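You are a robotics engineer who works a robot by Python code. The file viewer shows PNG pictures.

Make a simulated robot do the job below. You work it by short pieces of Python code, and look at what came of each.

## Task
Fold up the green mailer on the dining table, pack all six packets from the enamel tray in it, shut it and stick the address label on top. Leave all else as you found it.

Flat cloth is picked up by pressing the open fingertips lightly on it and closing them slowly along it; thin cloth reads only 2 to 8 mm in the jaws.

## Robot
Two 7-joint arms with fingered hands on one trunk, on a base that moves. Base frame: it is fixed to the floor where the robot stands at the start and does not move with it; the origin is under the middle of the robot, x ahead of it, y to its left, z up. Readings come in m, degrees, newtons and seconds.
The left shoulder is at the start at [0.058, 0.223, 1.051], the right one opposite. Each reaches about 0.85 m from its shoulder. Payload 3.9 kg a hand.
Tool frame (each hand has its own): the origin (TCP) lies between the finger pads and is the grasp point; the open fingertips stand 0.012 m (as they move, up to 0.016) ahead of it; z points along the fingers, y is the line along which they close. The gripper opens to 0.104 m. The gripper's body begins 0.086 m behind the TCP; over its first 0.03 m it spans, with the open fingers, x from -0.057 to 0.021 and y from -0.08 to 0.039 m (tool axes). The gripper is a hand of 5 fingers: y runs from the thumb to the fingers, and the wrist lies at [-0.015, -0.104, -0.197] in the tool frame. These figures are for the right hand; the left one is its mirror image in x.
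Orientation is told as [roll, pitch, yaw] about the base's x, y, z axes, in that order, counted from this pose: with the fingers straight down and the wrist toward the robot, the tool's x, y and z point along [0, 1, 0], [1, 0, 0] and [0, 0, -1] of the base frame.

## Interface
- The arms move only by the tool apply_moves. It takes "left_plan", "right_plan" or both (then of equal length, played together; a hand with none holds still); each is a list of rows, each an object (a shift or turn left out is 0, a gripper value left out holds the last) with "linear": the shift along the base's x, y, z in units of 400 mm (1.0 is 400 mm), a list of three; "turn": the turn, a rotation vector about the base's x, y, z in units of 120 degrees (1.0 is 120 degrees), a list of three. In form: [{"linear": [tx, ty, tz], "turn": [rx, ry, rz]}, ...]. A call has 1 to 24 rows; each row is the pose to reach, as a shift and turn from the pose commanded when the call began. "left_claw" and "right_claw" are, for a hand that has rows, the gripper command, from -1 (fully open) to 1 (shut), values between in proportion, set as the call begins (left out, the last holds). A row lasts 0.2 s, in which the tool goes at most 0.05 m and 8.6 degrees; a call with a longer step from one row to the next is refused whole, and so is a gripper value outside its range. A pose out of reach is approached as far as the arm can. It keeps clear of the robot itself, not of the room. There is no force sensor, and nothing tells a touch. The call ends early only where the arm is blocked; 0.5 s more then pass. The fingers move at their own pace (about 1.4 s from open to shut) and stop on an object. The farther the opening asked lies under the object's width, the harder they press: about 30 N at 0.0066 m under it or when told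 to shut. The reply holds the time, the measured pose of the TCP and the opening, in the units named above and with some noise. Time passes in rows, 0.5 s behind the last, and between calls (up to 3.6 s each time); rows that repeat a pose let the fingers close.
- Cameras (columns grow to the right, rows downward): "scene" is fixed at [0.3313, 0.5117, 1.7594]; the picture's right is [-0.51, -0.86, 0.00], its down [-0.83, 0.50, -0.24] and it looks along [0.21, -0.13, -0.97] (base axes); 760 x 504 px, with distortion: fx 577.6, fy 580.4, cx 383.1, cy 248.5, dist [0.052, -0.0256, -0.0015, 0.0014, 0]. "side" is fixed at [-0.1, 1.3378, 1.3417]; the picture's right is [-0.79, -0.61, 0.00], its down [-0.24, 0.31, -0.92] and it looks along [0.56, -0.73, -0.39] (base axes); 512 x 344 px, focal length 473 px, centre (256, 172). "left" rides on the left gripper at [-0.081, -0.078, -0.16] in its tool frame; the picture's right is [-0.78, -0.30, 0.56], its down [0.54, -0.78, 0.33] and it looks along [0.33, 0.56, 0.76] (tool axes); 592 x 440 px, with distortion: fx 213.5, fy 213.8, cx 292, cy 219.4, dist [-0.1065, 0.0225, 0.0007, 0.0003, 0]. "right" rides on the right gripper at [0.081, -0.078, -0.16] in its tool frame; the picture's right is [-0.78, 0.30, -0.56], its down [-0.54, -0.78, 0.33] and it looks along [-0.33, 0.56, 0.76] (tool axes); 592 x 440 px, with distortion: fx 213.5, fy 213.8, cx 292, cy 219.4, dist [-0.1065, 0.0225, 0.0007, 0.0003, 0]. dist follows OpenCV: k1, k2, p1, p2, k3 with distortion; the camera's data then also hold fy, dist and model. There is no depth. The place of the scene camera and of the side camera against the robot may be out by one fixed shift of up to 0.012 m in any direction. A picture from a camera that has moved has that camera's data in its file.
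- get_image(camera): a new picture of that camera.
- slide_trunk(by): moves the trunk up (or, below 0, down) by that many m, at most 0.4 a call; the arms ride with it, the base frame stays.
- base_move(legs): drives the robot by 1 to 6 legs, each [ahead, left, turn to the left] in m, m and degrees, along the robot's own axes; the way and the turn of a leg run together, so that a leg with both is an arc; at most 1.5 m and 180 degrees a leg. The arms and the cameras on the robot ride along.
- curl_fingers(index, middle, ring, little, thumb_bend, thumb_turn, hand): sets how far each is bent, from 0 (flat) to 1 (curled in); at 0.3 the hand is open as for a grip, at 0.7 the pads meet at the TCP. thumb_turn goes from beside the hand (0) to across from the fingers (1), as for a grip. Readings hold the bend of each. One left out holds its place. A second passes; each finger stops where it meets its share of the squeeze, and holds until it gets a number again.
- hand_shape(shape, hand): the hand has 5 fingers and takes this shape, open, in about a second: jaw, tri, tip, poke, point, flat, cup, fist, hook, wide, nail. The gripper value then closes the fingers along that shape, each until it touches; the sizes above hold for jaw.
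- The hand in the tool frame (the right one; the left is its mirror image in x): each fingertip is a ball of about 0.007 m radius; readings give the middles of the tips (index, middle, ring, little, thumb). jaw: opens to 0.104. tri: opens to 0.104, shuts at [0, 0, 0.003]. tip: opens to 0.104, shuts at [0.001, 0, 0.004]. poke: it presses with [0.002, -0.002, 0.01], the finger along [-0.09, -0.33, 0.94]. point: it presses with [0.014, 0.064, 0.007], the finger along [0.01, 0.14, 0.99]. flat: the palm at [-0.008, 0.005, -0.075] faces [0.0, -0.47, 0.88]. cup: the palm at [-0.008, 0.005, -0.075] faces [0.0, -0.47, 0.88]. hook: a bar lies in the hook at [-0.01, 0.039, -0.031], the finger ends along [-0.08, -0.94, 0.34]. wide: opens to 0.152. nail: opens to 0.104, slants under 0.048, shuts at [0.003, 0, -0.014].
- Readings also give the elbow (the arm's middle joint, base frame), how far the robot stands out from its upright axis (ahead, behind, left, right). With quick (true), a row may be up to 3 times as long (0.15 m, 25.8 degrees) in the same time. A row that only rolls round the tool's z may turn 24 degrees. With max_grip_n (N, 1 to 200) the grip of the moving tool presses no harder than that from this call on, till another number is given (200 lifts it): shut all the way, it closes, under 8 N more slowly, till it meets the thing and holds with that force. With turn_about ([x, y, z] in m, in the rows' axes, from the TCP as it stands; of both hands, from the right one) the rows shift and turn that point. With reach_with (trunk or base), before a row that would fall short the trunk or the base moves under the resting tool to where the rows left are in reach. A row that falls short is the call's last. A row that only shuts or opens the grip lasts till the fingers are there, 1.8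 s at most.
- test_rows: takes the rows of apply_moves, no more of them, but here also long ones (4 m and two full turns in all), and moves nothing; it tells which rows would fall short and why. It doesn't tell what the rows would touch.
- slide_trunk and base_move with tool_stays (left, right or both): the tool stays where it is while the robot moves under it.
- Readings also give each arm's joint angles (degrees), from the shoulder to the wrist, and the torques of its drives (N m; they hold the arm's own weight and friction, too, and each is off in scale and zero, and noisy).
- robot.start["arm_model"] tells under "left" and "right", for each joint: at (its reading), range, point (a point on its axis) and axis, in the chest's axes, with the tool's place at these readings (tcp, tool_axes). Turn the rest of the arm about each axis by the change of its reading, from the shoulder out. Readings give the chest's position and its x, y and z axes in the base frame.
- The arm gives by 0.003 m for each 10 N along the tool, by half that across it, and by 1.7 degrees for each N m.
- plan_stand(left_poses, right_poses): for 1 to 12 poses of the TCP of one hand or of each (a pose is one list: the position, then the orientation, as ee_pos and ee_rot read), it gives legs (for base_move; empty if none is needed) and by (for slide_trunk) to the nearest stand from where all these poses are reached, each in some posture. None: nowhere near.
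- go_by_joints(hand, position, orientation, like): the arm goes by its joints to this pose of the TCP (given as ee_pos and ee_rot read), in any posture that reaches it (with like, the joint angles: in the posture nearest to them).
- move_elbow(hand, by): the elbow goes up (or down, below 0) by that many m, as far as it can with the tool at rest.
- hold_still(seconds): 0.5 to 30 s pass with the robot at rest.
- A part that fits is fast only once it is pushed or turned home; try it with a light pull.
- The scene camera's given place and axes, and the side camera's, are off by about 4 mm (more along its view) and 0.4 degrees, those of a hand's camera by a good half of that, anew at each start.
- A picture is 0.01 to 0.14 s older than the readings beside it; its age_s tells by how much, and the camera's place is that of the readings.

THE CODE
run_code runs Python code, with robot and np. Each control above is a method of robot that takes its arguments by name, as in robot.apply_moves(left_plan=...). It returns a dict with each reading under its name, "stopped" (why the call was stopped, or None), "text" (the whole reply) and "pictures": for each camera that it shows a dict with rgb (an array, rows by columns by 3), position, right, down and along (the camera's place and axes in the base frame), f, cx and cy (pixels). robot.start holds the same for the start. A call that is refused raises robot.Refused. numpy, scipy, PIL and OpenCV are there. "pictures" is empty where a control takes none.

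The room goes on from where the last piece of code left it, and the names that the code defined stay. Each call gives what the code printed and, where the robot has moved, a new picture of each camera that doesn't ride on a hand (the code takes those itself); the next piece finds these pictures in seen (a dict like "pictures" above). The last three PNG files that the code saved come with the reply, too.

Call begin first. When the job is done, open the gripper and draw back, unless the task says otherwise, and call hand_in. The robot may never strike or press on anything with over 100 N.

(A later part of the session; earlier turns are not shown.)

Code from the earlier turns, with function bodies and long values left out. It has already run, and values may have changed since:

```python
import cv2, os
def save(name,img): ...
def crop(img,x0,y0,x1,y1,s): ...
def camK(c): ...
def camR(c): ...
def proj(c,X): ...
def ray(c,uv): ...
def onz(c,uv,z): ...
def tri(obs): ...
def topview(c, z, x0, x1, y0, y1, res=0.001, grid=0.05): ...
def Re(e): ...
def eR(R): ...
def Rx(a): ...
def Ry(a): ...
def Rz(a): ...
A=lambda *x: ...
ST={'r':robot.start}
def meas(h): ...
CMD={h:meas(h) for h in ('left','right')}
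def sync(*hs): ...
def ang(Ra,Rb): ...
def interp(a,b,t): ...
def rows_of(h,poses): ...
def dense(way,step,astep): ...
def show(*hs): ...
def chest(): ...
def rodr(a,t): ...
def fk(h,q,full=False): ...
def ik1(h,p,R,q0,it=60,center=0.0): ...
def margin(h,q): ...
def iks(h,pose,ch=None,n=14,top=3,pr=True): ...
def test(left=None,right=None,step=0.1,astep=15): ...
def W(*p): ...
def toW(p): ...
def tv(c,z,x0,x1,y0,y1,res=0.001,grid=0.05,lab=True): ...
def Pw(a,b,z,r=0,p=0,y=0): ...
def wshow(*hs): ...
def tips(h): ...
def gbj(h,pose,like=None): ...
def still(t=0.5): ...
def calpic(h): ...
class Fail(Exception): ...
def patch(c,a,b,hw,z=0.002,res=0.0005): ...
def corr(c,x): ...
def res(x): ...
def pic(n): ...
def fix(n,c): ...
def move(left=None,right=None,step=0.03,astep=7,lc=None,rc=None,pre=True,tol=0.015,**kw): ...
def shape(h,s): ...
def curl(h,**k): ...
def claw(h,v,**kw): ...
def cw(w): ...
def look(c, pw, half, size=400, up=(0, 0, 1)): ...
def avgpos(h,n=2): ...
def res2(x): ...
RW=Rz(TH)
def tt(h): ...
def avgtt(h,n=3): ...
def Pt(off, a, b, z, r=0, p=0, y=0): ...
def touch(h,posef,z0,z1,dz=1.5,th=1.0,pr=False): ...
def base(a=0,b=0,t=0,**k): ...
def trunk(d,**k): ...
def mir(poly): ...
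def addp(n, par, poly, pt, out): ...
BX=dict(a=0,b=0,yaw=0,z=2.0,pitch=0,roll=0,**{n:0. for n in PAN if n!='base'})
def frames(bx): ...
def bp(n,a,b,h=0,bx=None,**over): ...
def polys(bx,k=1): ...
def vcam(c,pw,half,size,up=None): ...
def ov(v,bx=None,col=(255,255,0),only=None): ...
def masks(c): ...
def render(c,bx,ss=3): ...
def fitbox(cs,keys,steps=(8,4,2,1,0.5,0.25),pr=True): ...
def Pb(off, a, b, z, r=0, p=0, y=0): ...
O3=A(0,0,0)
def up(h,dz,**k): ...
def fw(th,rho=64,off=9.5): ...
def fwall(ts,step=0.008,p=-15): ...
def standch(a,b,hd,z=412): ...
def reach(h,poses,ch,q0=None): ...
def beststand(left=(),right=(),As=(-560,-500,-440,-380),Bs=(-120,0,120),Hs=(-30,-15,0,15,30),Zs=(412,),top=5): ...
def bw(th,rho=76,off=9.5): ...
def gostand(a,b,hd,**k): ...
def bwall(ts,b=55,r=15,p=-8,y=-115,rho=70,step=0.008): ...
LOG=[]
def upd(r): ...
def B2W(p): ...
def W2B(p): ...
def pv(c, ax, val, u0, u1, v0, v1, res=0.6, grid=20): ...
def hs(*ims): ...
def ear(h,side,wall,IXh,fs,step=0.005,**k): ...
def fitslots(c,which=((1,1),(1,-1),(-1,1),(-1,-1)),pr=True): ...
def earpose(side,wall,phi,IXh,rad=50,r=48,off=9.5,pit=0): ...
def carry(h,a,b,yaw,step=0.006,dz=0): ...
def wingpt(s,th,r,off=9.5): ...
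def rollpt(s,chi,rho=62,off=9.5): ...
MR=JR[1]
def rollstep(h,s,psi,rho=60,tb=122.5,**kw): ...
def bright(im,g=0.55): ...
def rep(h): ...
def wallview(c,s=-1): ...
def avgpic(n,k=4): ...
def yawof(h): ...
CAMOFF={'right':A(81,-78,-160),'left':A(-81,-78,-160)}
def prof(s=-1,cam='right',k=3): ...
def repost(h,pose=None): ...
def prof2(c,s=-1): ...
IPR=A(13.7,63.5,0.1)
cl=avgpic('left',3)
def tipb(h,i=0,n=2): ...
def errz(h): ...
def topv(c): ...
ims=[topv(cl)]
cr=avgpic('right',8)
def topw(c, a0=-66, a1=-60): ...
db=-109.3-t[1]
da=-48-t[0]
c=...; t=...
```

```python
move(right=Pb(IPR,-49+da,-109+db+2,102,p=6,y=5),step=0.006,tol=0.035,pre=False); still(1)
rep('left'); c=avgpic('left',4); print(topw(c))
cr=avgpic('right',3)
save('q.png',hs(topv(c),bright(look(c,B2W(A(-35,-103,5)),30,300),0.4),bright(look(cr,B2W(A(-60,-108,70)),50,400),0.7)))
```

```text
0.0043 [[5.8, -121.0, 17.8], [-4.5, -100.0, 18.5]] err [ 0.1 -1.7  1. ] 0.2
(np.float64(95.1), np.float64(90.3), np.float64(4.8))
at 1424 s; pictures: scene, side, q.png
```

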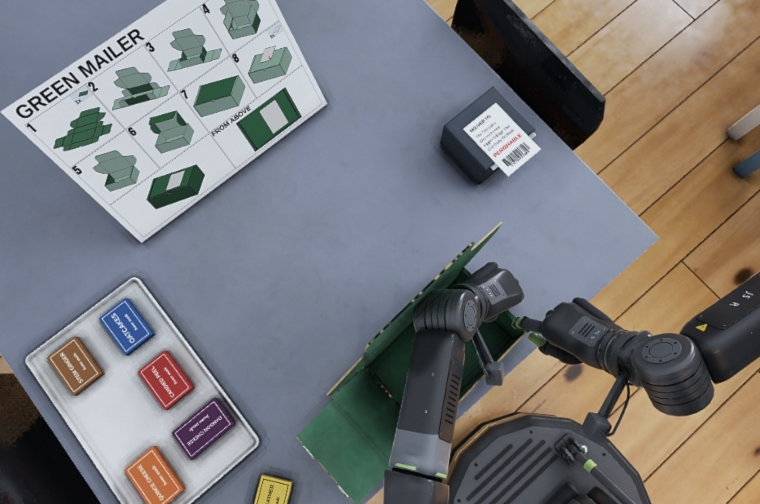

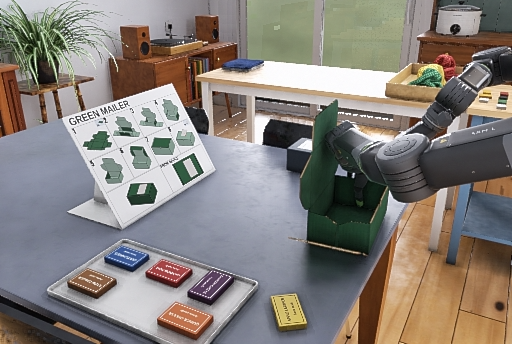

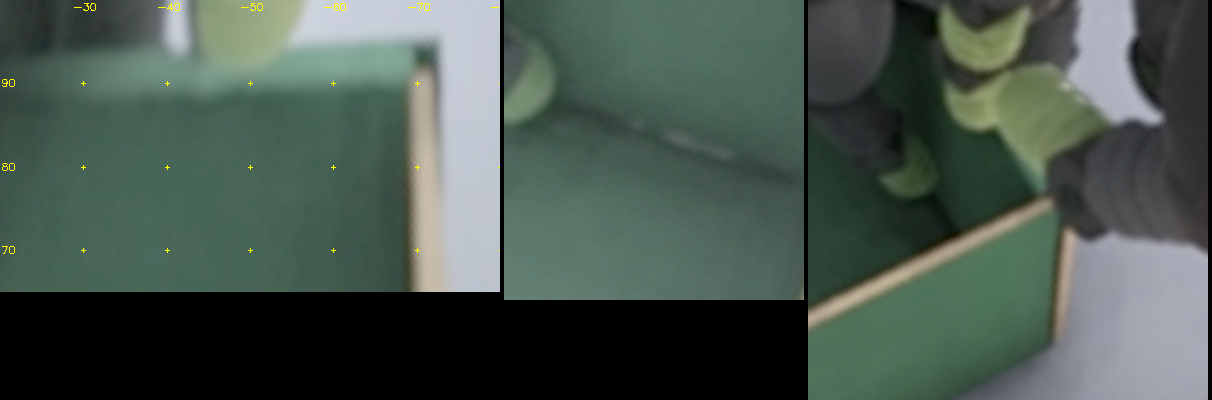

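```python
move(right=[Pb(IPR,-62,-115,120,p=6,y=5),Pb(IPR,-62,-180,125,p=6,y=5),Pb(IPR,-40,-240,130,p=-25,y=-10)],step=0.02)
shape('right','fist')
BX['b']-=3; BX['yaw']+=1.0
move(right=[Pb(CAMOFF['right'],-165,-110,100,p=-52,y=-10),Pb(CAMOFF['right'],-120,-110,88,p=-55,y=-10)],step=0.02); still()
def prof3(k=4,res=0.06): 
    c=avgpic('right',k); return bright(pv(c,'a',-69,-124,-98,72,95,res=res,grid=5),0.7)
def foot(k=6): return bright(look(avgpic('left',k),B2W(A(-38,-103,5)),30,384),0.4)
i0=prof3(); f0=foot()
claw('left',cw(30),max_grip_n=30,tol=0.03); still(2); rep('left')
i1=prof3(); f1=foot()
save('q.png',np.vstack([hs(i0,f0),hs(i1,f1)]))
```

```text
0.03 [[-1.1, -134.0, 16.6], [-2.1, -86.7, 17.1]] err [-1.4 -1.3  0.2] 0.3
at 1435 s; pictures: scene, side, q.png
```

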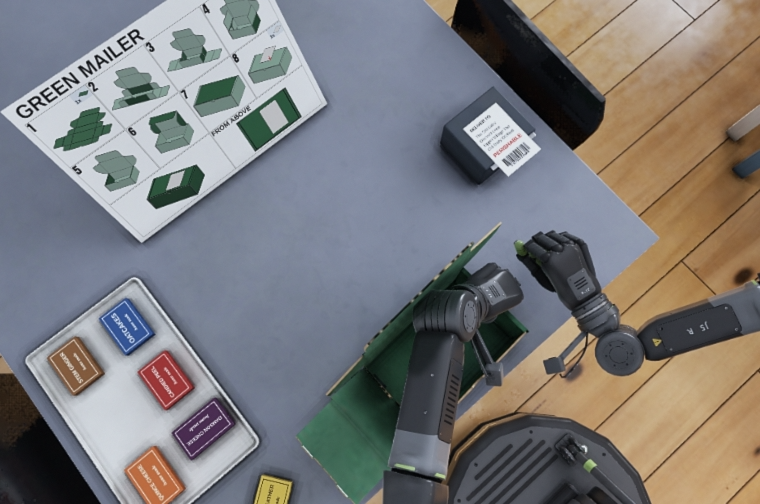

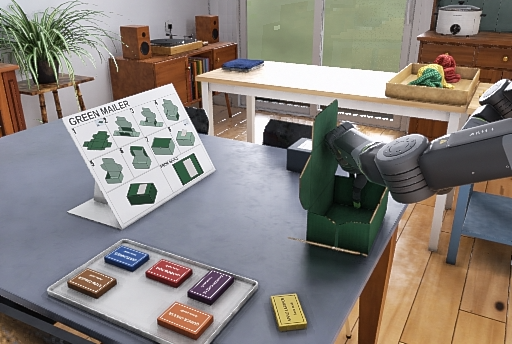

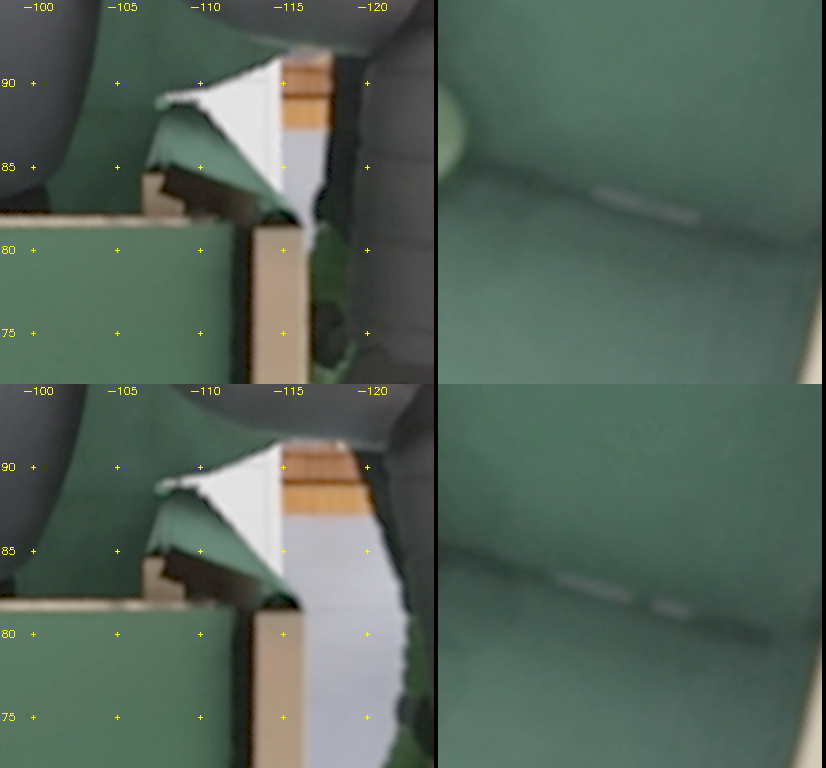

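```python
p,R=CMD['left']
move(left=[(p+RW@A(-0.008,0,0.04),R),(p+RW@A(-0.015,0,0.115),R)],step=0.015)
shape('left','fist'); print(np.round(avgtt('left'),1))
move(left=[Pb(A(15,0,-18),-5,-110,125,p=-25,y=-85)],step=0.015); still(); wshow()
cr=avgpic('right',4)
save('q.png',hs(bright(pv(cr,'a',-15,-160,-50,70,180,res=0.2,grid=10),0.6),cr['rgb']))
```

```text
[[ -5.2  -6.2 -57.8]
 [  9.9  -6.9 -58. ]
 [ 25.5  -9.6 -62.4]
 [ 36.6  -9.9 -66.5]
 [-20.3  17.9 -19.8]]
left [-101.1 -147.3  109.2] [  0.  -25.1 -82.8] err [ 0.  -1.8  0.5] 0.3 w 0.0 q [ 58  16 -70  82  91 -39 -40] el [-281  283  234]
right [ -40.6 -245.7   60.5] [  0.1 -55.1  -8.1] err [-1.3 -0.9  0.4] 0.1 w 0.0 q [  52   47 -100  102  -49  -80  121] el [-373 -460  251]
at 1442 s; pictures: scene, side, q.png
```

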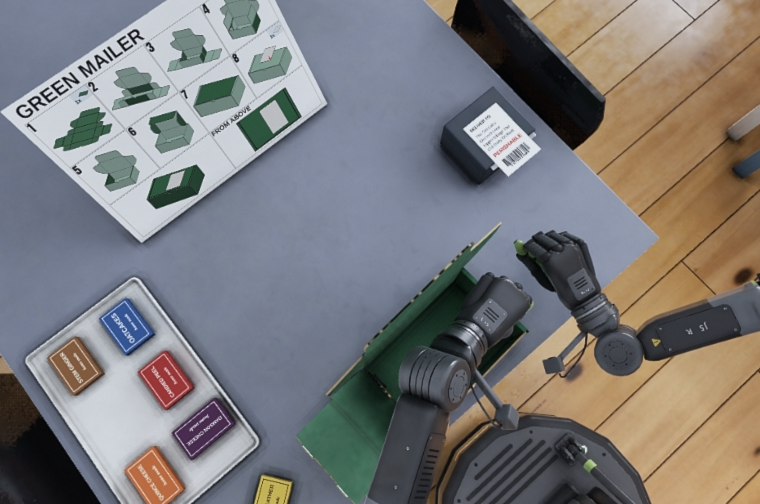

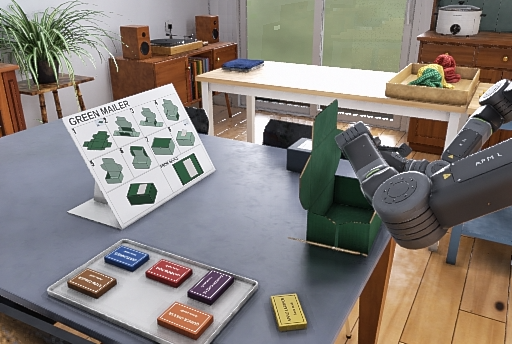

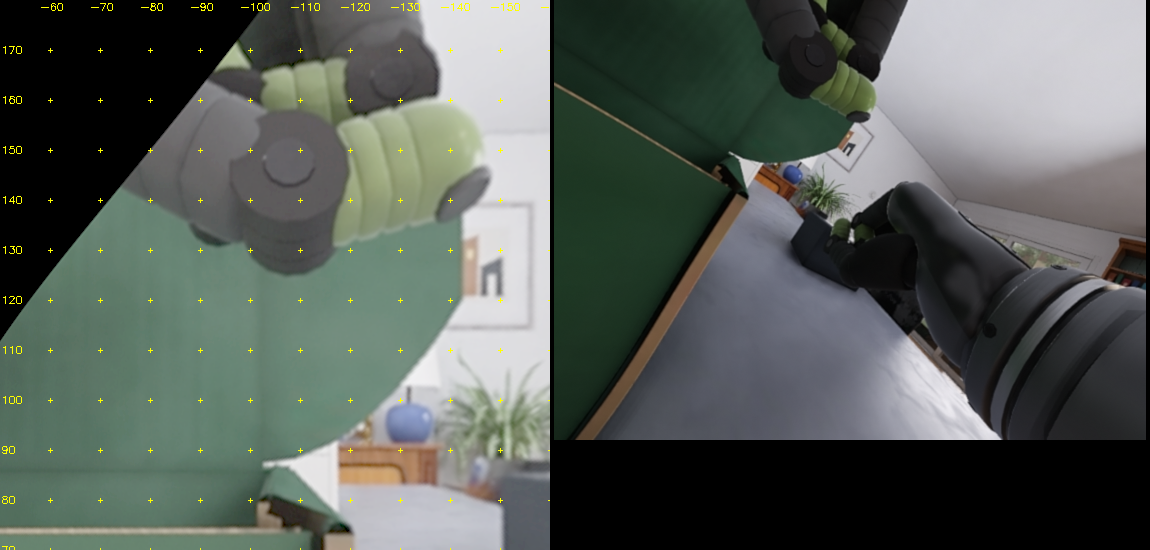

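```python
curl('left',thumb_bend=0.0,thumb_turn=0.0); still(1); print(np.round(avgtt('left'),1)); print({k:v for k,v in ST['r'].items() if 'bend' in k or 'curl' in k})
move(left=[Pb(A(15,0,-18),-5,-110,105,p=-25,y=-88)],step=0.015); still()
cr=avgpic('right',4)
save('q.png',hs(bright(pv(cr,'a',-15,-160,-50,70,180,res=0.2,grid=10),0.6),cr['rgb']))
```

```text
[[  -5.2   -6.2  -57.8]
 [   9.9   -6.9  -58. ]
 [  25.8   -9.8  -62. ]
 [  35.8   -9.2  -67.5]
 [-107.4  -45.8  -89.4]]
{'left_bend': [1.0, 1.0, 1.0, 1.0, 0.0, 0.03], 'right_bend': [1.0, 1.0, 1.0, 1.0, 0.85, 0.85]}
at 1447 s; pictures: scene, side, q.png
```

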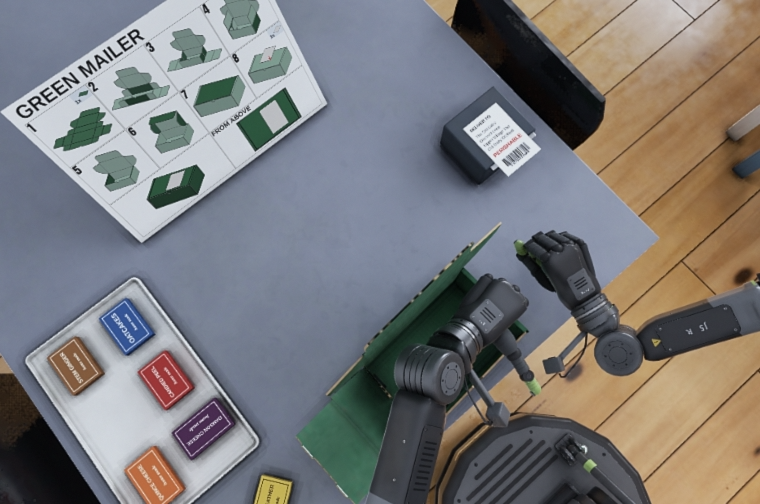

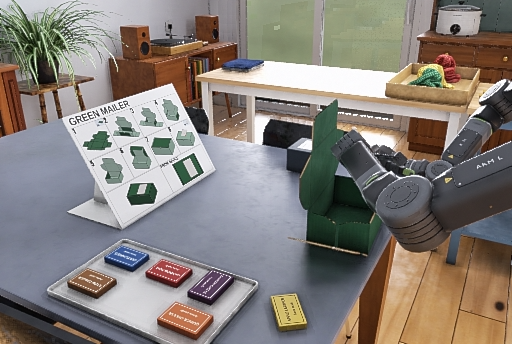

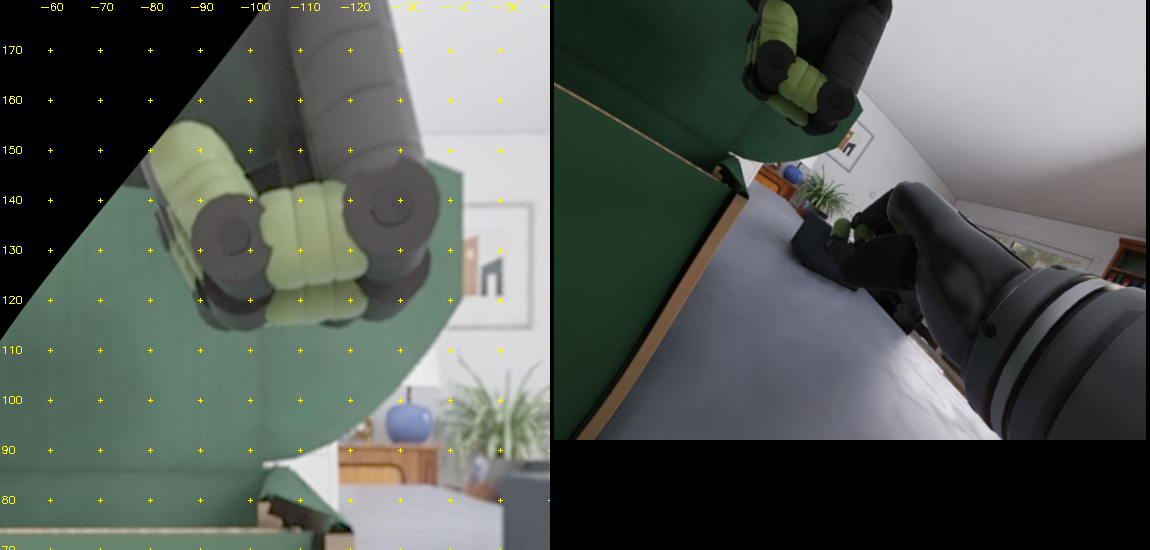

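```python
FP=A(15,0,-18)
def jac(h):
    m=robot.start['arm_model'][h]; q=np.array(ST['r'][h+'_joint angles']); c,Rc=chest()
    R=np.eye(3); t=np.zeros(3); P=[];X=[]
    for at,pt,ax,qq in zip(m['at'],m['point'],m['axis'],q):
        pt=np.array(pt); ax=np.array(ax); P.append(R@pt+t); X.append(R@ax)
        Ri=rodr(ax,np.radians(qq-at)); t=t+R@(pt-Ri@pt); R=R@Ri
    e=R@np.array(m['tcp'])+t
    return np.array([RW.T@Rc@np.cross(x,e-p) for p,x in zip(P,X)])
def tq(h,n=2):
    o=[]
    for i in range(n): still(0.5); o.append(ST['r'][h+'_joint torques'])
    return np.mean(o,0)
def force(h,t0): return np.round(np.linalg.lstsq(jac(h),tq(h)-t0,rcond=None)[0],1)
move(left=Pb(FP,-5,-108,78,p=-25,y=-88),step=0.008); t0=tq('left')
ims=[]
for z in (72,66,60,54,48,42):
    move(left=Pb(FP,-5,-108,z,p=-25,y=-88),step=0.004,tol=0.04,pre=False); F=force('left',t0)
    print(z,errz('left'),F,ST['r']['left_bend']); ims.append(prof3(2,0.07))
    if abs(F[2])>45: break
save('q.png',np.vstack([hs(*ims[:3]),hs(*(ims[3:]+[ims[-1]]*3)[:3])]))
save('p.png',bright(pv(avgpic('right',2),'a',-15,-160,-50,60,160,res=0.2,grid=10),0.6))
```

```text
72 [-0.9 -2.8  1.7] [-0.5  0.3 -4.2] [1.0, 1.0, 1.0, 1.0, 0.0, 0.03]
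66 [-0.6 -2.5  8.7] [ -1.1   1.8 -11.9] [1.0, 1.0, 1.0, 1.0, 0.0, 0.03]
60 [-0.2 -5.5 12.7] [  0.6   0.1 -19.9] [1.0, 1.0, 1.0, 1.0, 0.0, 0.03]
54 [ 1.1 -4.3 17.7] [  0.7  -0.6 -28.3] [1.0, 1.0, 1.0, 1.0, 0.0, 0.03]
48 [ 0.9 -5.  23.9] [ -0.2   1.2 -36.7] [1.0, 1.0, 1.0, 1.0, 0.0, 0.03]
42 [ 1.5 -5.2 27.1] [ -0.4   0.7 -41.4] [1.0, 1.0, 1.0, 1.0, 0.0, 0.03]
at 1460 s; pictures: scene, side, q.png, p.png
```

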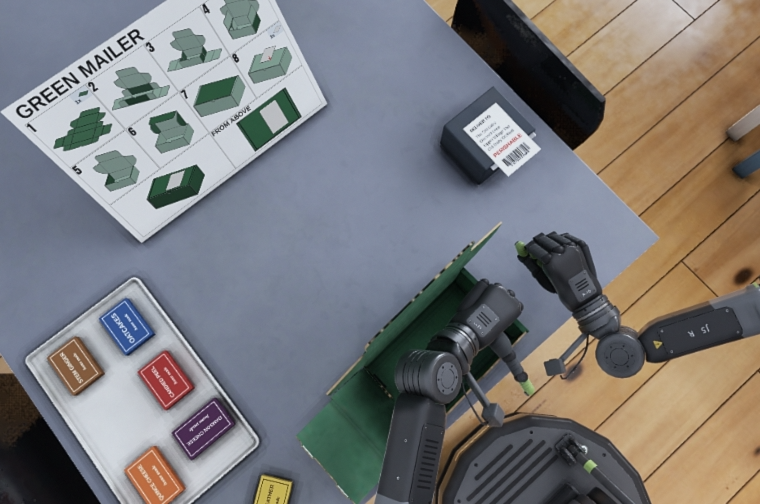

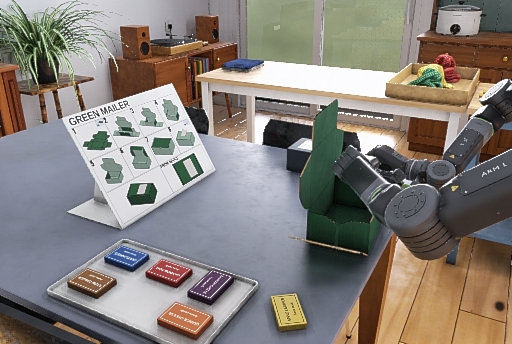

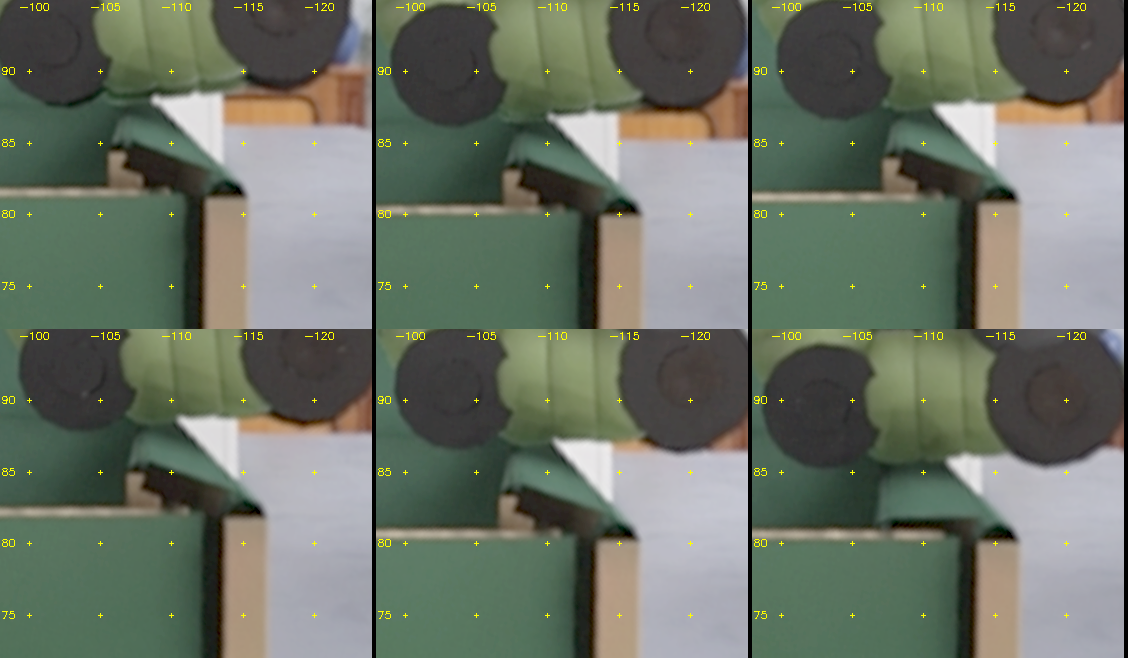

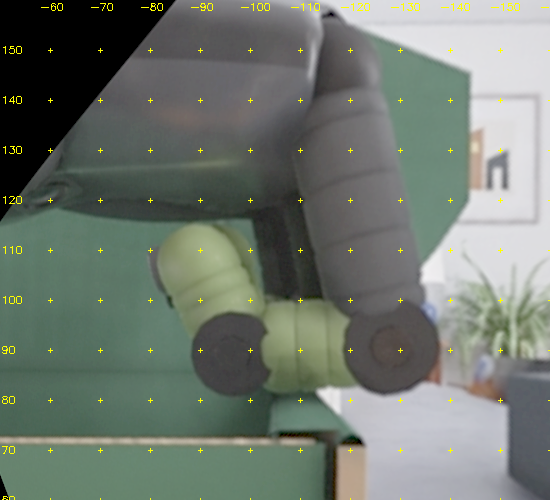

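```python
for i in range(6): still(30)
ims=[prof3(2,0.07)]; print(force('left',t0))
for z in (52,60,66,72,80):
    move(left=Pb(FP,-5,-108,z,p=-25,y=-88),step=0.004,tol=0.04,pre=False); F=force('left',t0)
    print(z,errz('left'),F); ims.append(prof3(2,0.07))
save('q.png',np.vstack([hs(*ims[:3]),hs(*ims[3:])]))
```

```text
[ -2.5   0.1 -41.9]
52 [ 2.7 -4.2 18.7] [ -4.2   3.4 -25.9]
60 [ 1.3 -3.1 10. ] [ -2.4   3.1 -14.7]
66 [ 1.1 -2.3  4. ] [-2.4  1.8 -6.7]
72 [-1.7 -1.8 -0.4] [ 0.  -0.8 -0.9]
80 [-3.3 -1.1  0.1] [-0.1 -0.3 -1.1]
at 1650 s; pictures: scene, side, q.png
```

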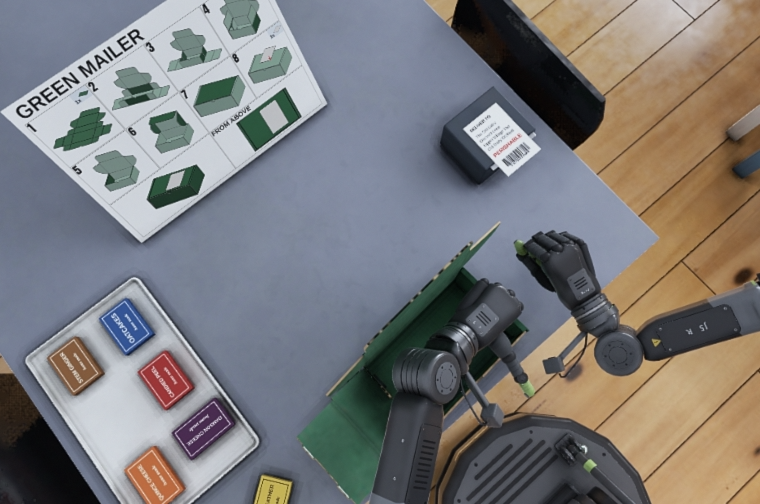

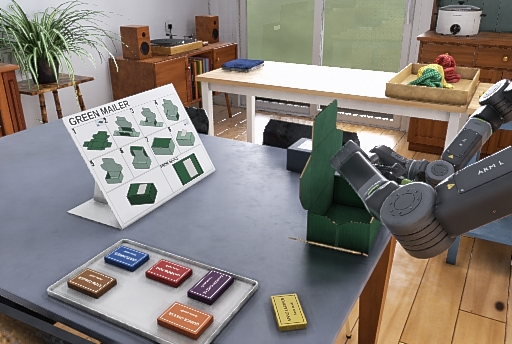

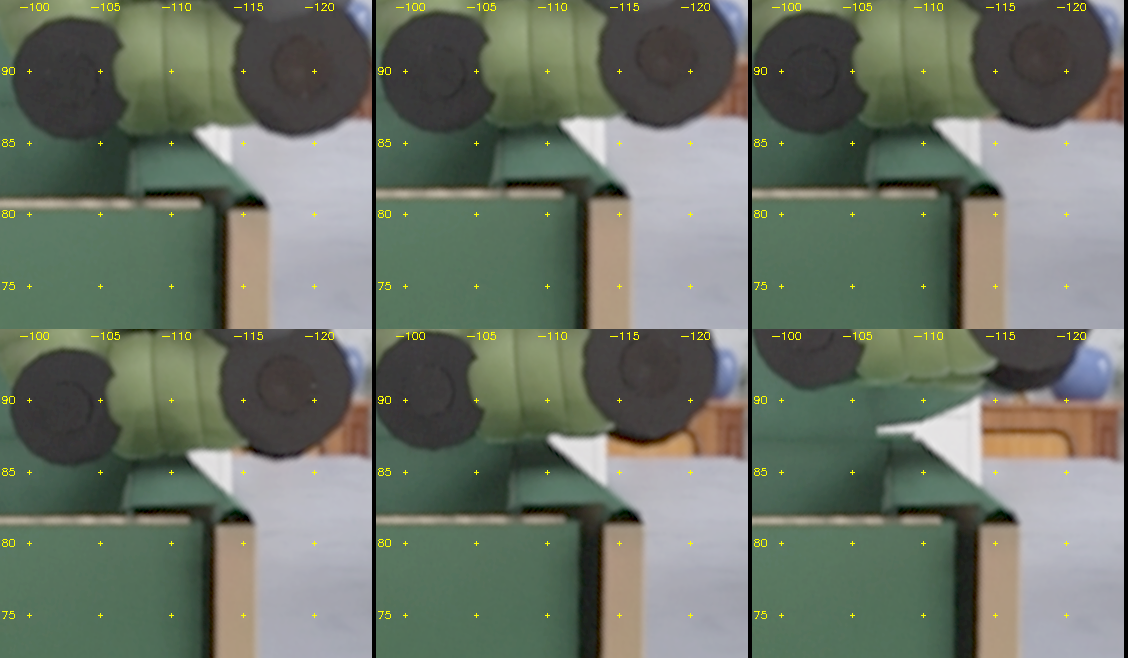

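```python
move(left=[Pb(FP,-15,-100,130,p=-25,y=-85)],step=0.02)
curl('left',thumb_bend=0.85,thumb_turn=0.85)
move(right=[Pb(CAMOFF['right'],-165,-130,110,p=-50,y=-12),Pb(O3,-40,-270,120,p=-25,y=10)],step=0.025)
move(left=[Pb(FP,-40,0,170,p=-25,y=-70),Pb(FP,-70,150,190,p=-25,y=-50),Pb(FP,-60,330,170,p=-25,y=-50)],step=0.025); still(); wshow()
cs=avgpic('scene',3); cd=avgpic('side',3); cl=avgpic('left',3); cr=avgpic('right',3)
BX['oL']=22; fitbox([cs,cd,cl,cr],['a','b','yaw','lid','B','oL','iL'],steps=(4,2,1,0.5))
save('q.png',hs(ov(vcam(cs,B2W(A(0,60,60)),260,600)),ov(vcam(cd,B2W(A(0,60,100)),220,600))))
save('p.png',hs(ov(cl),ov(cr)))
print(type(LOG), LOG[-3:] if isinstance(LOG,list) else LOG); print(MR)
```

```text
left [-164.1  285.   152.1] [  0.1 -24.9 -48. ] err [-0.5 -1.1 -1.6] 0.2 w 0.0393 q [ 35  90 -56 115 144 -20 -73] el [-530  539  397]
right [-121.  -297.2  122.1] [ -0.  -24.9  11.9] err [-4.4  0.   2.1] 0.1 w 0.0 q [  71   80 -100  126   -5  -36   90] el [-475 -556  378]
{'a': -92.5, 'b': -25.5, 'yaw': 4.6, 'lid': 3.8, 'B': 87.2, 'oL': 34, 'iL': -2.5} 26021
<class 'list'> [{'stopped': None, 'time_s': 1659.1, 'left_ee_pos': [0.2242, 0.6587, 0.9143], 'left_ee_rot': [0.0, -24.9, -39.2], 'left_width': 0.0393, 'left_shape': 'fingers', 'left_bend': [1.0, 1.0, 1.0, 1.0, 0.89, 0.85], 'left_fingertips': [[-0.0058, -0.0042, -0.0584], [0.0098, -0.002, -0.0622], [0.0258, -0.0098, -0.062], [0.0372, -0.0099, -0.0668], [-0.0204, 0.0176, -0.0116]], 'left_joint angles': [36.8, 87.7, -56.3, 118.0, 131.6, -17.9, -60.6], 'left_joint torques': [7.78, 10.1, 7.57, 0.78, 0.27, 0.52, 0.05], 'left_elbow': [-0.1768, 0.8759, 1.1493], 'right_ee_pos': [0.3524, 0.1134, 0.882], 'right_ee_rot': [0.0, -24.9, 20.7], 'right_width': 0.0, 'right_shape': 'fist', 'right_bend': [1.0, 1.0, 1.0, 1.0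, 0.85, 0.85], 'right_fingertips': [[0.0058, -0.005, -0.057], [-0.0099, -0.0072, -0.0571], [-0.0252, -0.0105, -0.063], [-0.0363, -0.0103, -0.0668], [0.0195, 0.0185, -0.0186]], 'right_joint angles': [71.2, 79.7, -100.0, 126.3, -4.7, -36.2, 89.5], 'right_joint torques': [6.98, 4.28, 5.68, 1.89, -0.53, -0.05, 0.05], 'right_elbow': [0.0412, -0.1959, 1.1376], "left joints allow a turn about the tool's z of": [170.0, 0.0], 'trunk travel left (down, up)': [-0.285, 0.106], 'robot x, y, heading': [-0.1308, 0.3254, 8.8], 'stands out': [0.474, 0.377, 0.616, 0.61], 'chest position': [-0.154, 0.3233, 1.1693], 'chest axes': [[0.987, 0.1551, -0.0425], [-0.1552, 0.9879, -0.0002], [0.0419, 0.0068, 0.9991]]}, {'stopped': None, 'time_s': 1659.8, 'left_ee_pos': [0.2209, 0.6826, 0.9123], 'left_ee_rot': [0.0, -25.0, -39.2], 'left_width': 0.0393, 'left_shape': 'fingers', 'left_bend': [1.0, 1.0, 1.0, 1.0, 0.89, 0.85], 'left_fingertips': [[-0.0058, -0.0042, -0.0584], [0.0098, -0.002, -0.0622], [0.0258, -0.0098, -0.062], [0.0372, -0.0099, -0.0668], [-0.0204, 0.0176, -0.0116]], 'left_joint angles': [34.9, 89.5, -55.5, 115.0, 143.8, -20.4, -73.1], 'left_joint torques': [6.4, 9.87, 7.49, 0.54, 0.23, 0.2, 0.09], 'left_elbow': [-0.1798, 0.8774, 1.1575], 'right_ee_pos': [0.3521, 0.1136, 0.8822], 'right_ee_rot': [0.0, -24.9, 20.7], 'right_width': 0.0, 'right_shape': 'fist', 'right_bend': [1.0, 1.0, 1.0, 1.0, 0.85, 0.85], 'right_fingertips': [[0.0058, -0.005, -0.057], [-0.0099, -0.0072, -0.0571], [-0.0252, -0.0105, -0.063], [-0.0363, -0.0103, -0.0668], [0.0195, 0.0185, -0.0186]], 'right_joint angles': [71.2, 79.7, -100.0, 126.3, -4.7, -36.2, 89.6], 'right_joint torques': [7.21, 4.21, 6.21, 2.45, -0.54, -0.08, -0.01], 'right_elbow': [0.0412, -0.1959, 1.1376], "left joints allow a turn about the tool's z of":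 [170.0, -10.0], 'trunk travel left (down, up)': [-0.285, 0.106], 'robot x, y, heading': [-0.1308, 0.3254, 8.8], 'stands out': [0.473, 0.377, 0.615, 0.61], 'chest position': [-0.1544, 0.3236, 1.1693], 'chest axes': [[0.987, 0.155, -0.0422], [-0.1552, 0.9879, -0.0005], [0.0416, 0.0071, 0.9991]]}, {'stopped': None, 'time_s': 1660.3, 'left_ee_pos': [0.2209, 0.6822, 0.9121], 'left_ee_rot': [0.1, -24.9, -39.2], 'left_width': 0.0393, 'left_shape': 'fingers', 'left_bend': [1.0, 1.0, 1.0, 1.0, 0.89, 0.85], 'left_fingertips': [[-0.0058, -0.0042, -0.0584], [0.0098, -0.002, -0.0622], [0.0258, -0.0098, -0.062], [0.0372, -0.0099, -0.0668], [-0.0204, 0.0176, -0.0116]], 'left_joint angles': [34.9, 89.5, -55.5, 115.0, 143.6, -20.4, -72.8], 'left_joint torques': [7.67, 10.38, 7.3, 0.65, 0.26, 0.19, 0.08], 'left_elbow': [-0.1798, 0.8774, 1.1575], 'right_ee_pos': [0.3522, 0.1134, 0.8821], 'right_ee_rot': [0.0, -24.9, 20.7], 'right_width': 0.0, 'right_shape': 'fist', 'right_bend': [1.0, 1.0, 1.0, 1.0, 0.85, 0.85], 'right_fingertips': [[0.0058, -0.005, -0.057], [-0.0099, -0.0072, -0.0571], [-0.0252, -0.0105, -0.063], [-0.0363, -0.0103, -0.0668], [0.0195, 0.0185, -0.0186]], 'right_joint angles': [71.2, 79.7, -100.0, 126.3, -4.7, -36.2, 89.5], 'right_joint torques': [6.72, 4.26, 6.11, 1.78, -0.59, -0.05, -0.02], 'right_elbow': [0.0412, -0.1959, 1.1376], 'trunk travel left (down, up)': [-0.285, 0.106], 'robot x, y, heading': [-0.1308, 0.3254, 8.8], 'stands out': [0.473, 0.377, 0.615, 0.61], 'chest position': [-0.1542, 0.3234, 1.1693], 'chest axes': [[0.987, 0.1551, -0.0423], [-0.1552, 0.9879, -0.0003], [0.0418, 0.0068, 0.9991]]}]
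[-10.5  41.3   3.7]
at 1660 s; pictures: scene, side, q.png, p.png
```

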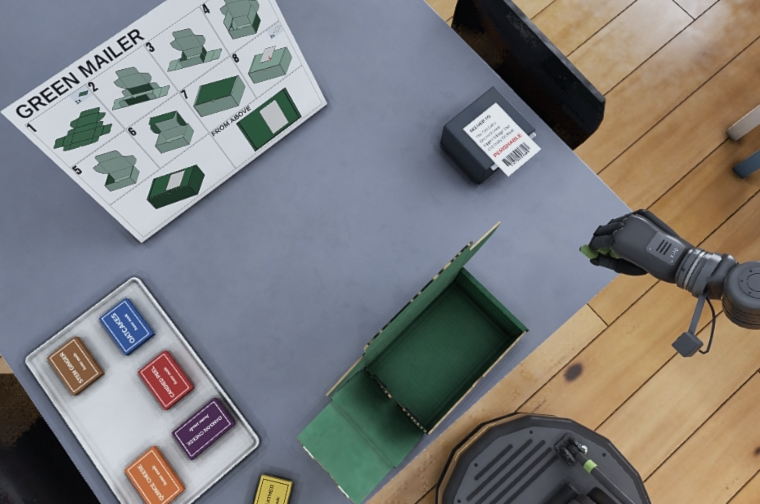

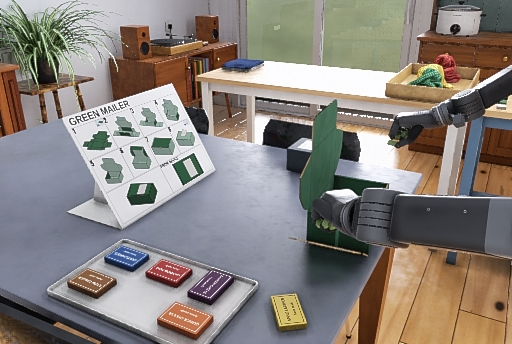

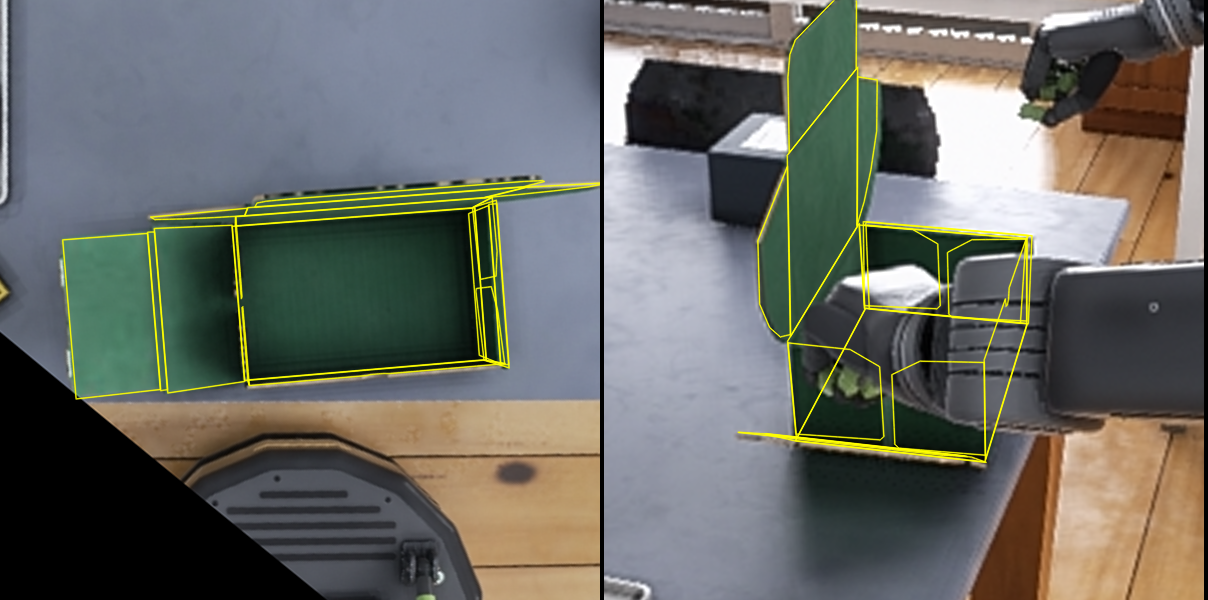

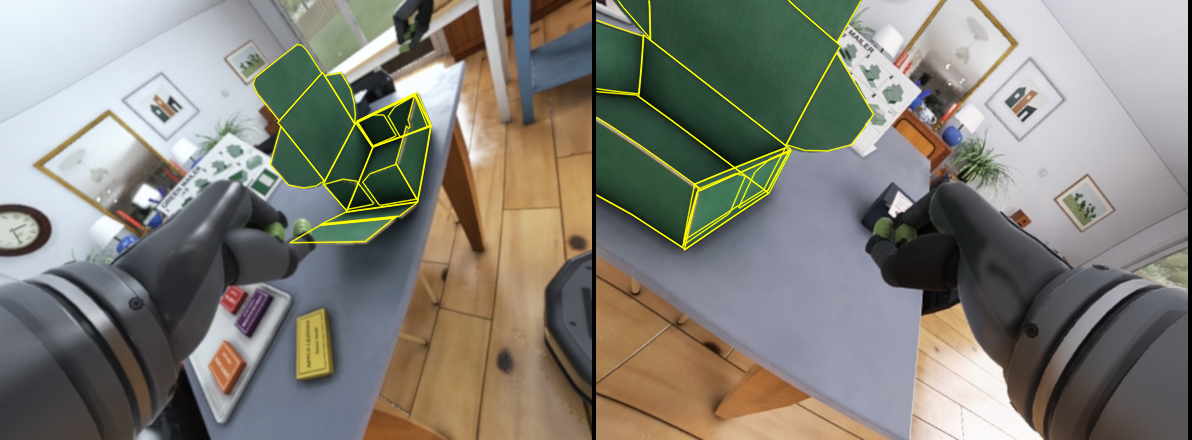

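```python
ML=MR*A(-1,1,1)
def wayL():
    w=[Pb(ML,0,280,74,p=-22,y=-90),Pb(ML,0,256,76,p=-24,y=-90)]
    for t,r,p in ((36,155,-28),(44,152,-31),(52,148,-33),(60,148,-33),(68,148,-33),(76,148,-33),(82,148,-33),(88,148,-33)):
        w.append(Pb(ML,0,*wingpt(1,t,r),p=p,y=-90))
    return w
def wayLB(): return [Pb(ML,0,*rollpt(1,chi),p=np.interp(chi,[15,90],[-32,-15]),y=-90) for chi in (15,30,45,60,75,90)]
L=wayL()[::2]+wayLB()[::2]+[Pb(A(0,0,3.5),-10,84,83,p=-15,y=-90),Pb(A(0,0,3.5),-10,100,40,p=4,y=-90),Pb(A(0,0,3.5),-5,110,14,p=0,y=-103)]
Rr=[Pb(O3,-12,-42,120,y=90),Pb(O3,-12,-42,0,y=90)]
print(np.round(reach('left',L,chest())),np.round(reach('right',Rr,chest())))
beststand(L,Rr,As=(-600,-550,-500),Bs=(-20,60,140),Hs=(-15,0,15))
```

```text
[38. 38. 38. 41. 45. 48. 52. 52. 53. 52. 50.] [45. 51.]
42 -600 60 0 412 [43. 43. 44. 47. 51. 54. 54. 54. 52. 48. 46.] [42. 51.]
40 -550 60 0 412 [40. 41. 43. 46. 44. 43. 42. 44. 45. 49. 52.] [45. 55.]
40 -550 140 0 412 [47. 48. 46. 43. 43. 43. 45. 48. 47. 40. 40.] [41. 51.]
36 -600 -20 0 412 [36. 36. 37. 40. 43. 47. 51. 53. 55. 52. 49.] [45. 48.]
36 -550 -20 0 412 [36. 37. 38. 42. 45. 46. 43. 43. 44. 45. 51.] [47. 54.]
at 1660 s; pictures: none, as the robot has not moved
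```

```python
shape('right','jaw'); claw('right',1,max_grip_n=30)
move(right=[Pb(O3,-30,-250,140,p=-5,y=60),Pb(O3,-15,-150,135,y=90),Pb(O3,-15,-42,125,y=90)],step=0.03)
move(right=[Pb(O3,-14,-42,25,y=90)],step=0.02); tR=tq('right')
move(right=[Pb(O3,-14,-42,1,y=90)],step=0.005,tol=0.03); print(errz('right'),force('right',tR))
shape('left','jaw'); claw('left',cw(70),max_grip_n=30)
pose=Pb(ML,0,300,130,p=-22,y=-90)
move(left=pose,step=0.025); wshow('left')
move(left=wayL()[0],step=0.015); still(); wshow('left'); rep('left')
cl=avgpic('left',2); cr=avgpic('right',2); save('p.png',hs(ov(cl),ov(cr)))
```

```text
[-1.8  2.4 11.8] [  2.6  -0.4 -19. ]
left [-128.9  310.3  118.9] [  0.1 -22.5 -85.4] err [ 1.  -2.   0.9] 0.5 w 0.0716 q [ 48  63 -53  74 134 -76 -92] el [-430  495  308]
left [-128.3  291.    62.6] [  0.  -22.3 -85.4] err [ 0.  -1.4  0.6] 0.3 w 0.0716 q [ 46  59 -56  72 133 -72 -96] el [-416  479  288]
0.0716 [[0.6, 277.9, 75.1], [-10.1, 356.6, 44.3]] err [ 0.  -1.4  0.6] 0.3
at 1684 s; pictures: scene, side, p.png
```

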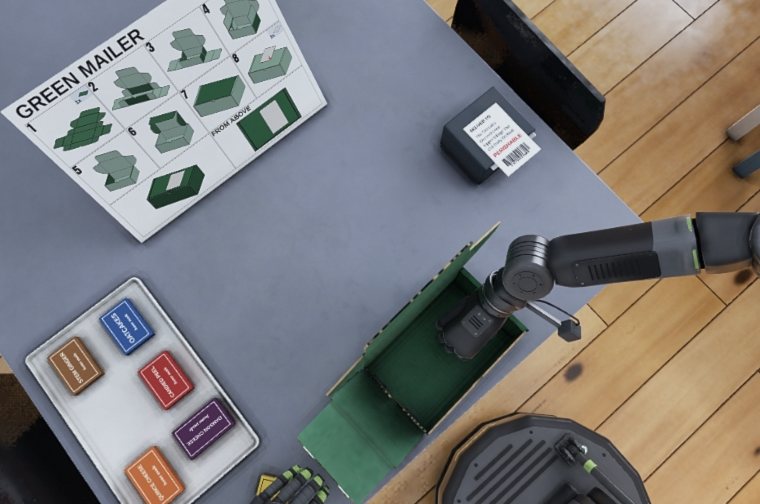

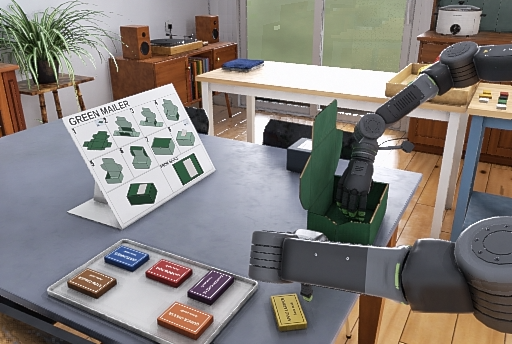

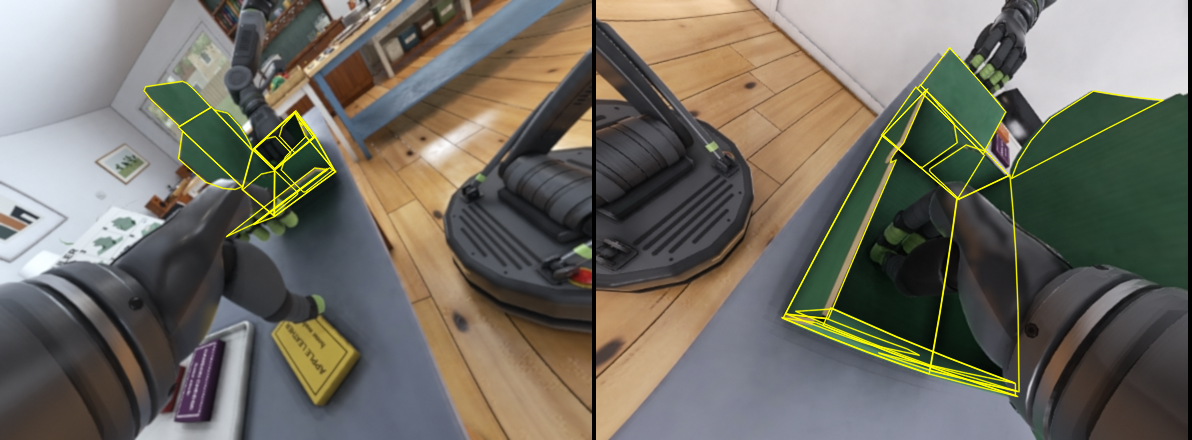

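```python
BX['F']=90
w=wayL(); move(left=w[1:8],step=0.012,astep=4); still()
cl=avgpic('left',2); cr=avgpic('right',2); save('p.png',hs(cl['rgb'],cr['rgb'])); rep('left'); print(errz('right'))
```

```text
0.0717 [[-0.1, 154.7, 146.2], [-11.2, 226.6, 99.5]] err [-1.  -2.3  1.4] 0.3
[-1.9  2.7 11.9]
at 1688 s; pictures: scene, side, p.png
```

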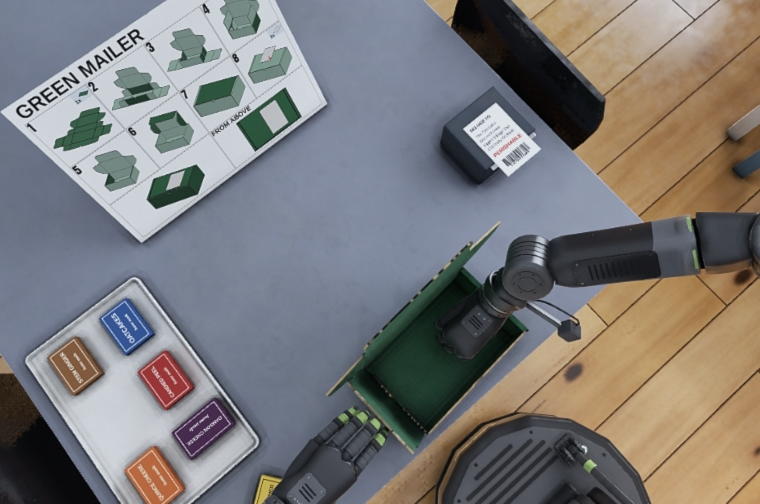

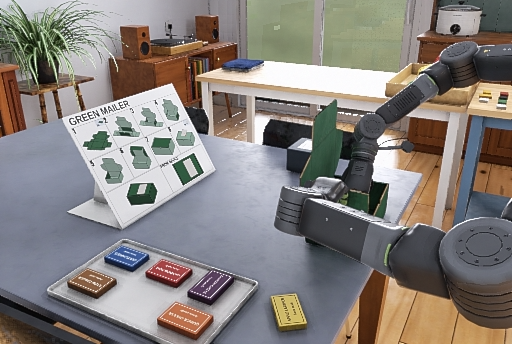

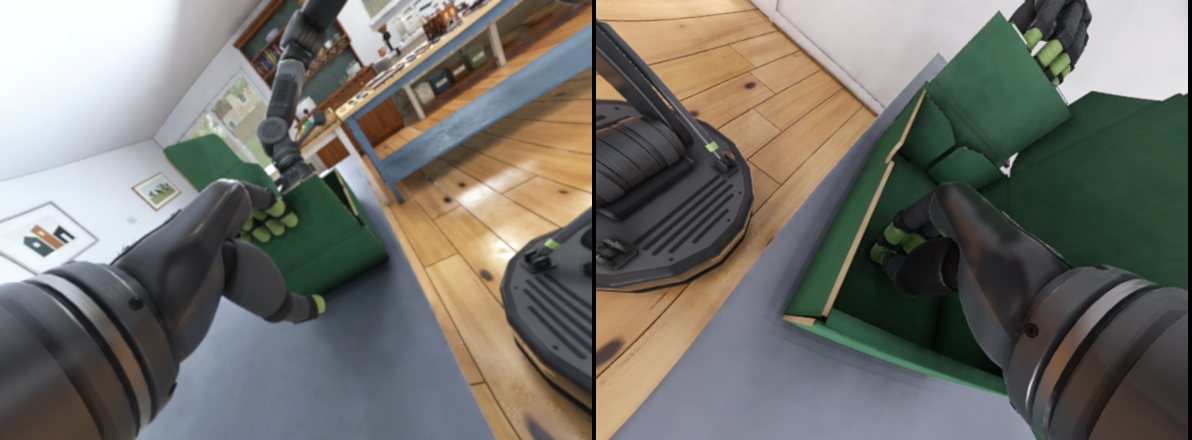

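```python
move(left=w[8:]+wayLB(),step=0.01,astep=4); still()
cl=avgpic('left',2); cr=avgpic('right',2); save('p.png',hs(cl['rgb'],cr['rgb'])); rep('left'); print(errz('right'))
```

```text
0.0706 [[0.3, 43.0, 97.9], [-9.5, 126.0, 77.3]] err [ 0.2 -1.2  0.6] 0.5
[-1.8  2.7 11.9]
at 1692 s; pictures: scene, side, p.png
```

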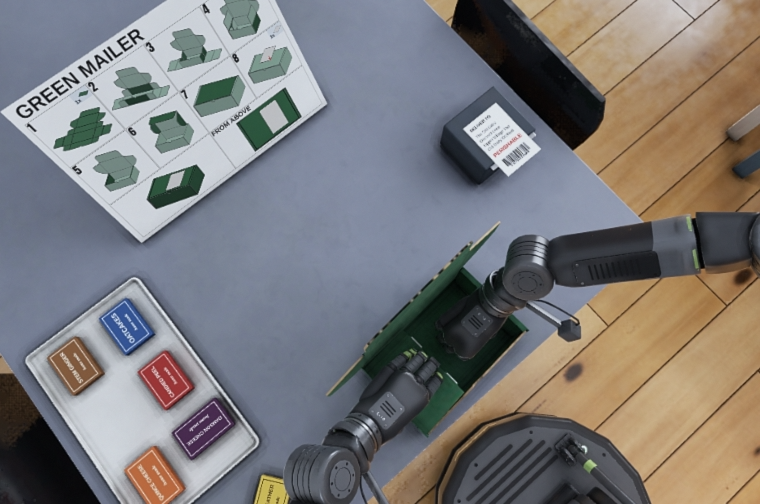

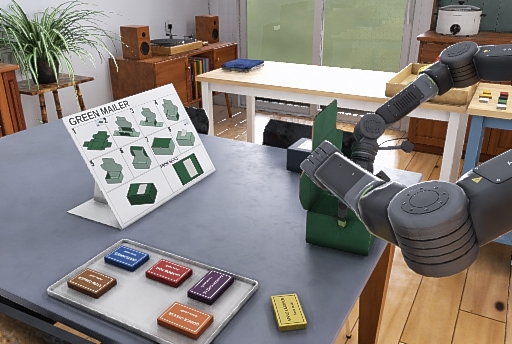

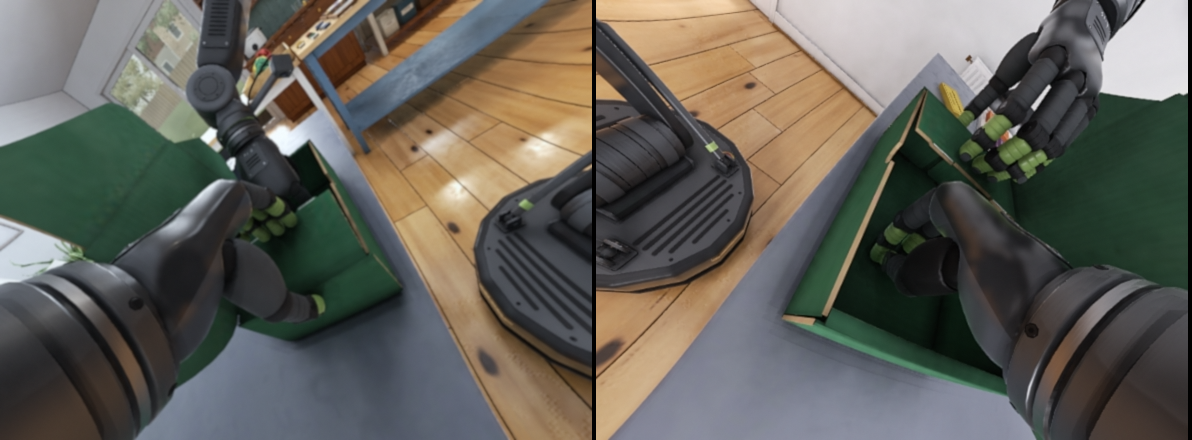

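```python
for psi in (0,10,20,30,40,50): rollstep('left',1,psi,max_grip_n=30)
still(); cl=avgpic('left',2); cr=avgpic('right',2); save('p.png',hs(cl['rgb'],bright(cr['rgb'],0.7))); print(errz('right'))
```

```text
0 want 48 97 62 got [55. 96.] [120.  79.] 0.0519 err [-0.  3. -1.]
10 want 47 86 62 got [54. 87.] [118.  74.] 0.0499 err [1. 0. 2.]
20 want 48 75 60 got [45. 74.] [122.  67.] 0.0602 err [-1. -2. -0.]
30 want 50 65 57 got [51. 64.] [117.  63.] 0.0505 err [ 0. -1.  0.]
40 want 55 55 53 got [54. 56.] [121.  57.] 0.0529 err [-0. -2.  0.]
50 want 61 46 47 got [61. 46.] [117.  49.] 0.0426 err [-1. -2.  0.]
[-0.5  1.3 11.1]
at 1700 s; pictures: scene, side, p.png
```

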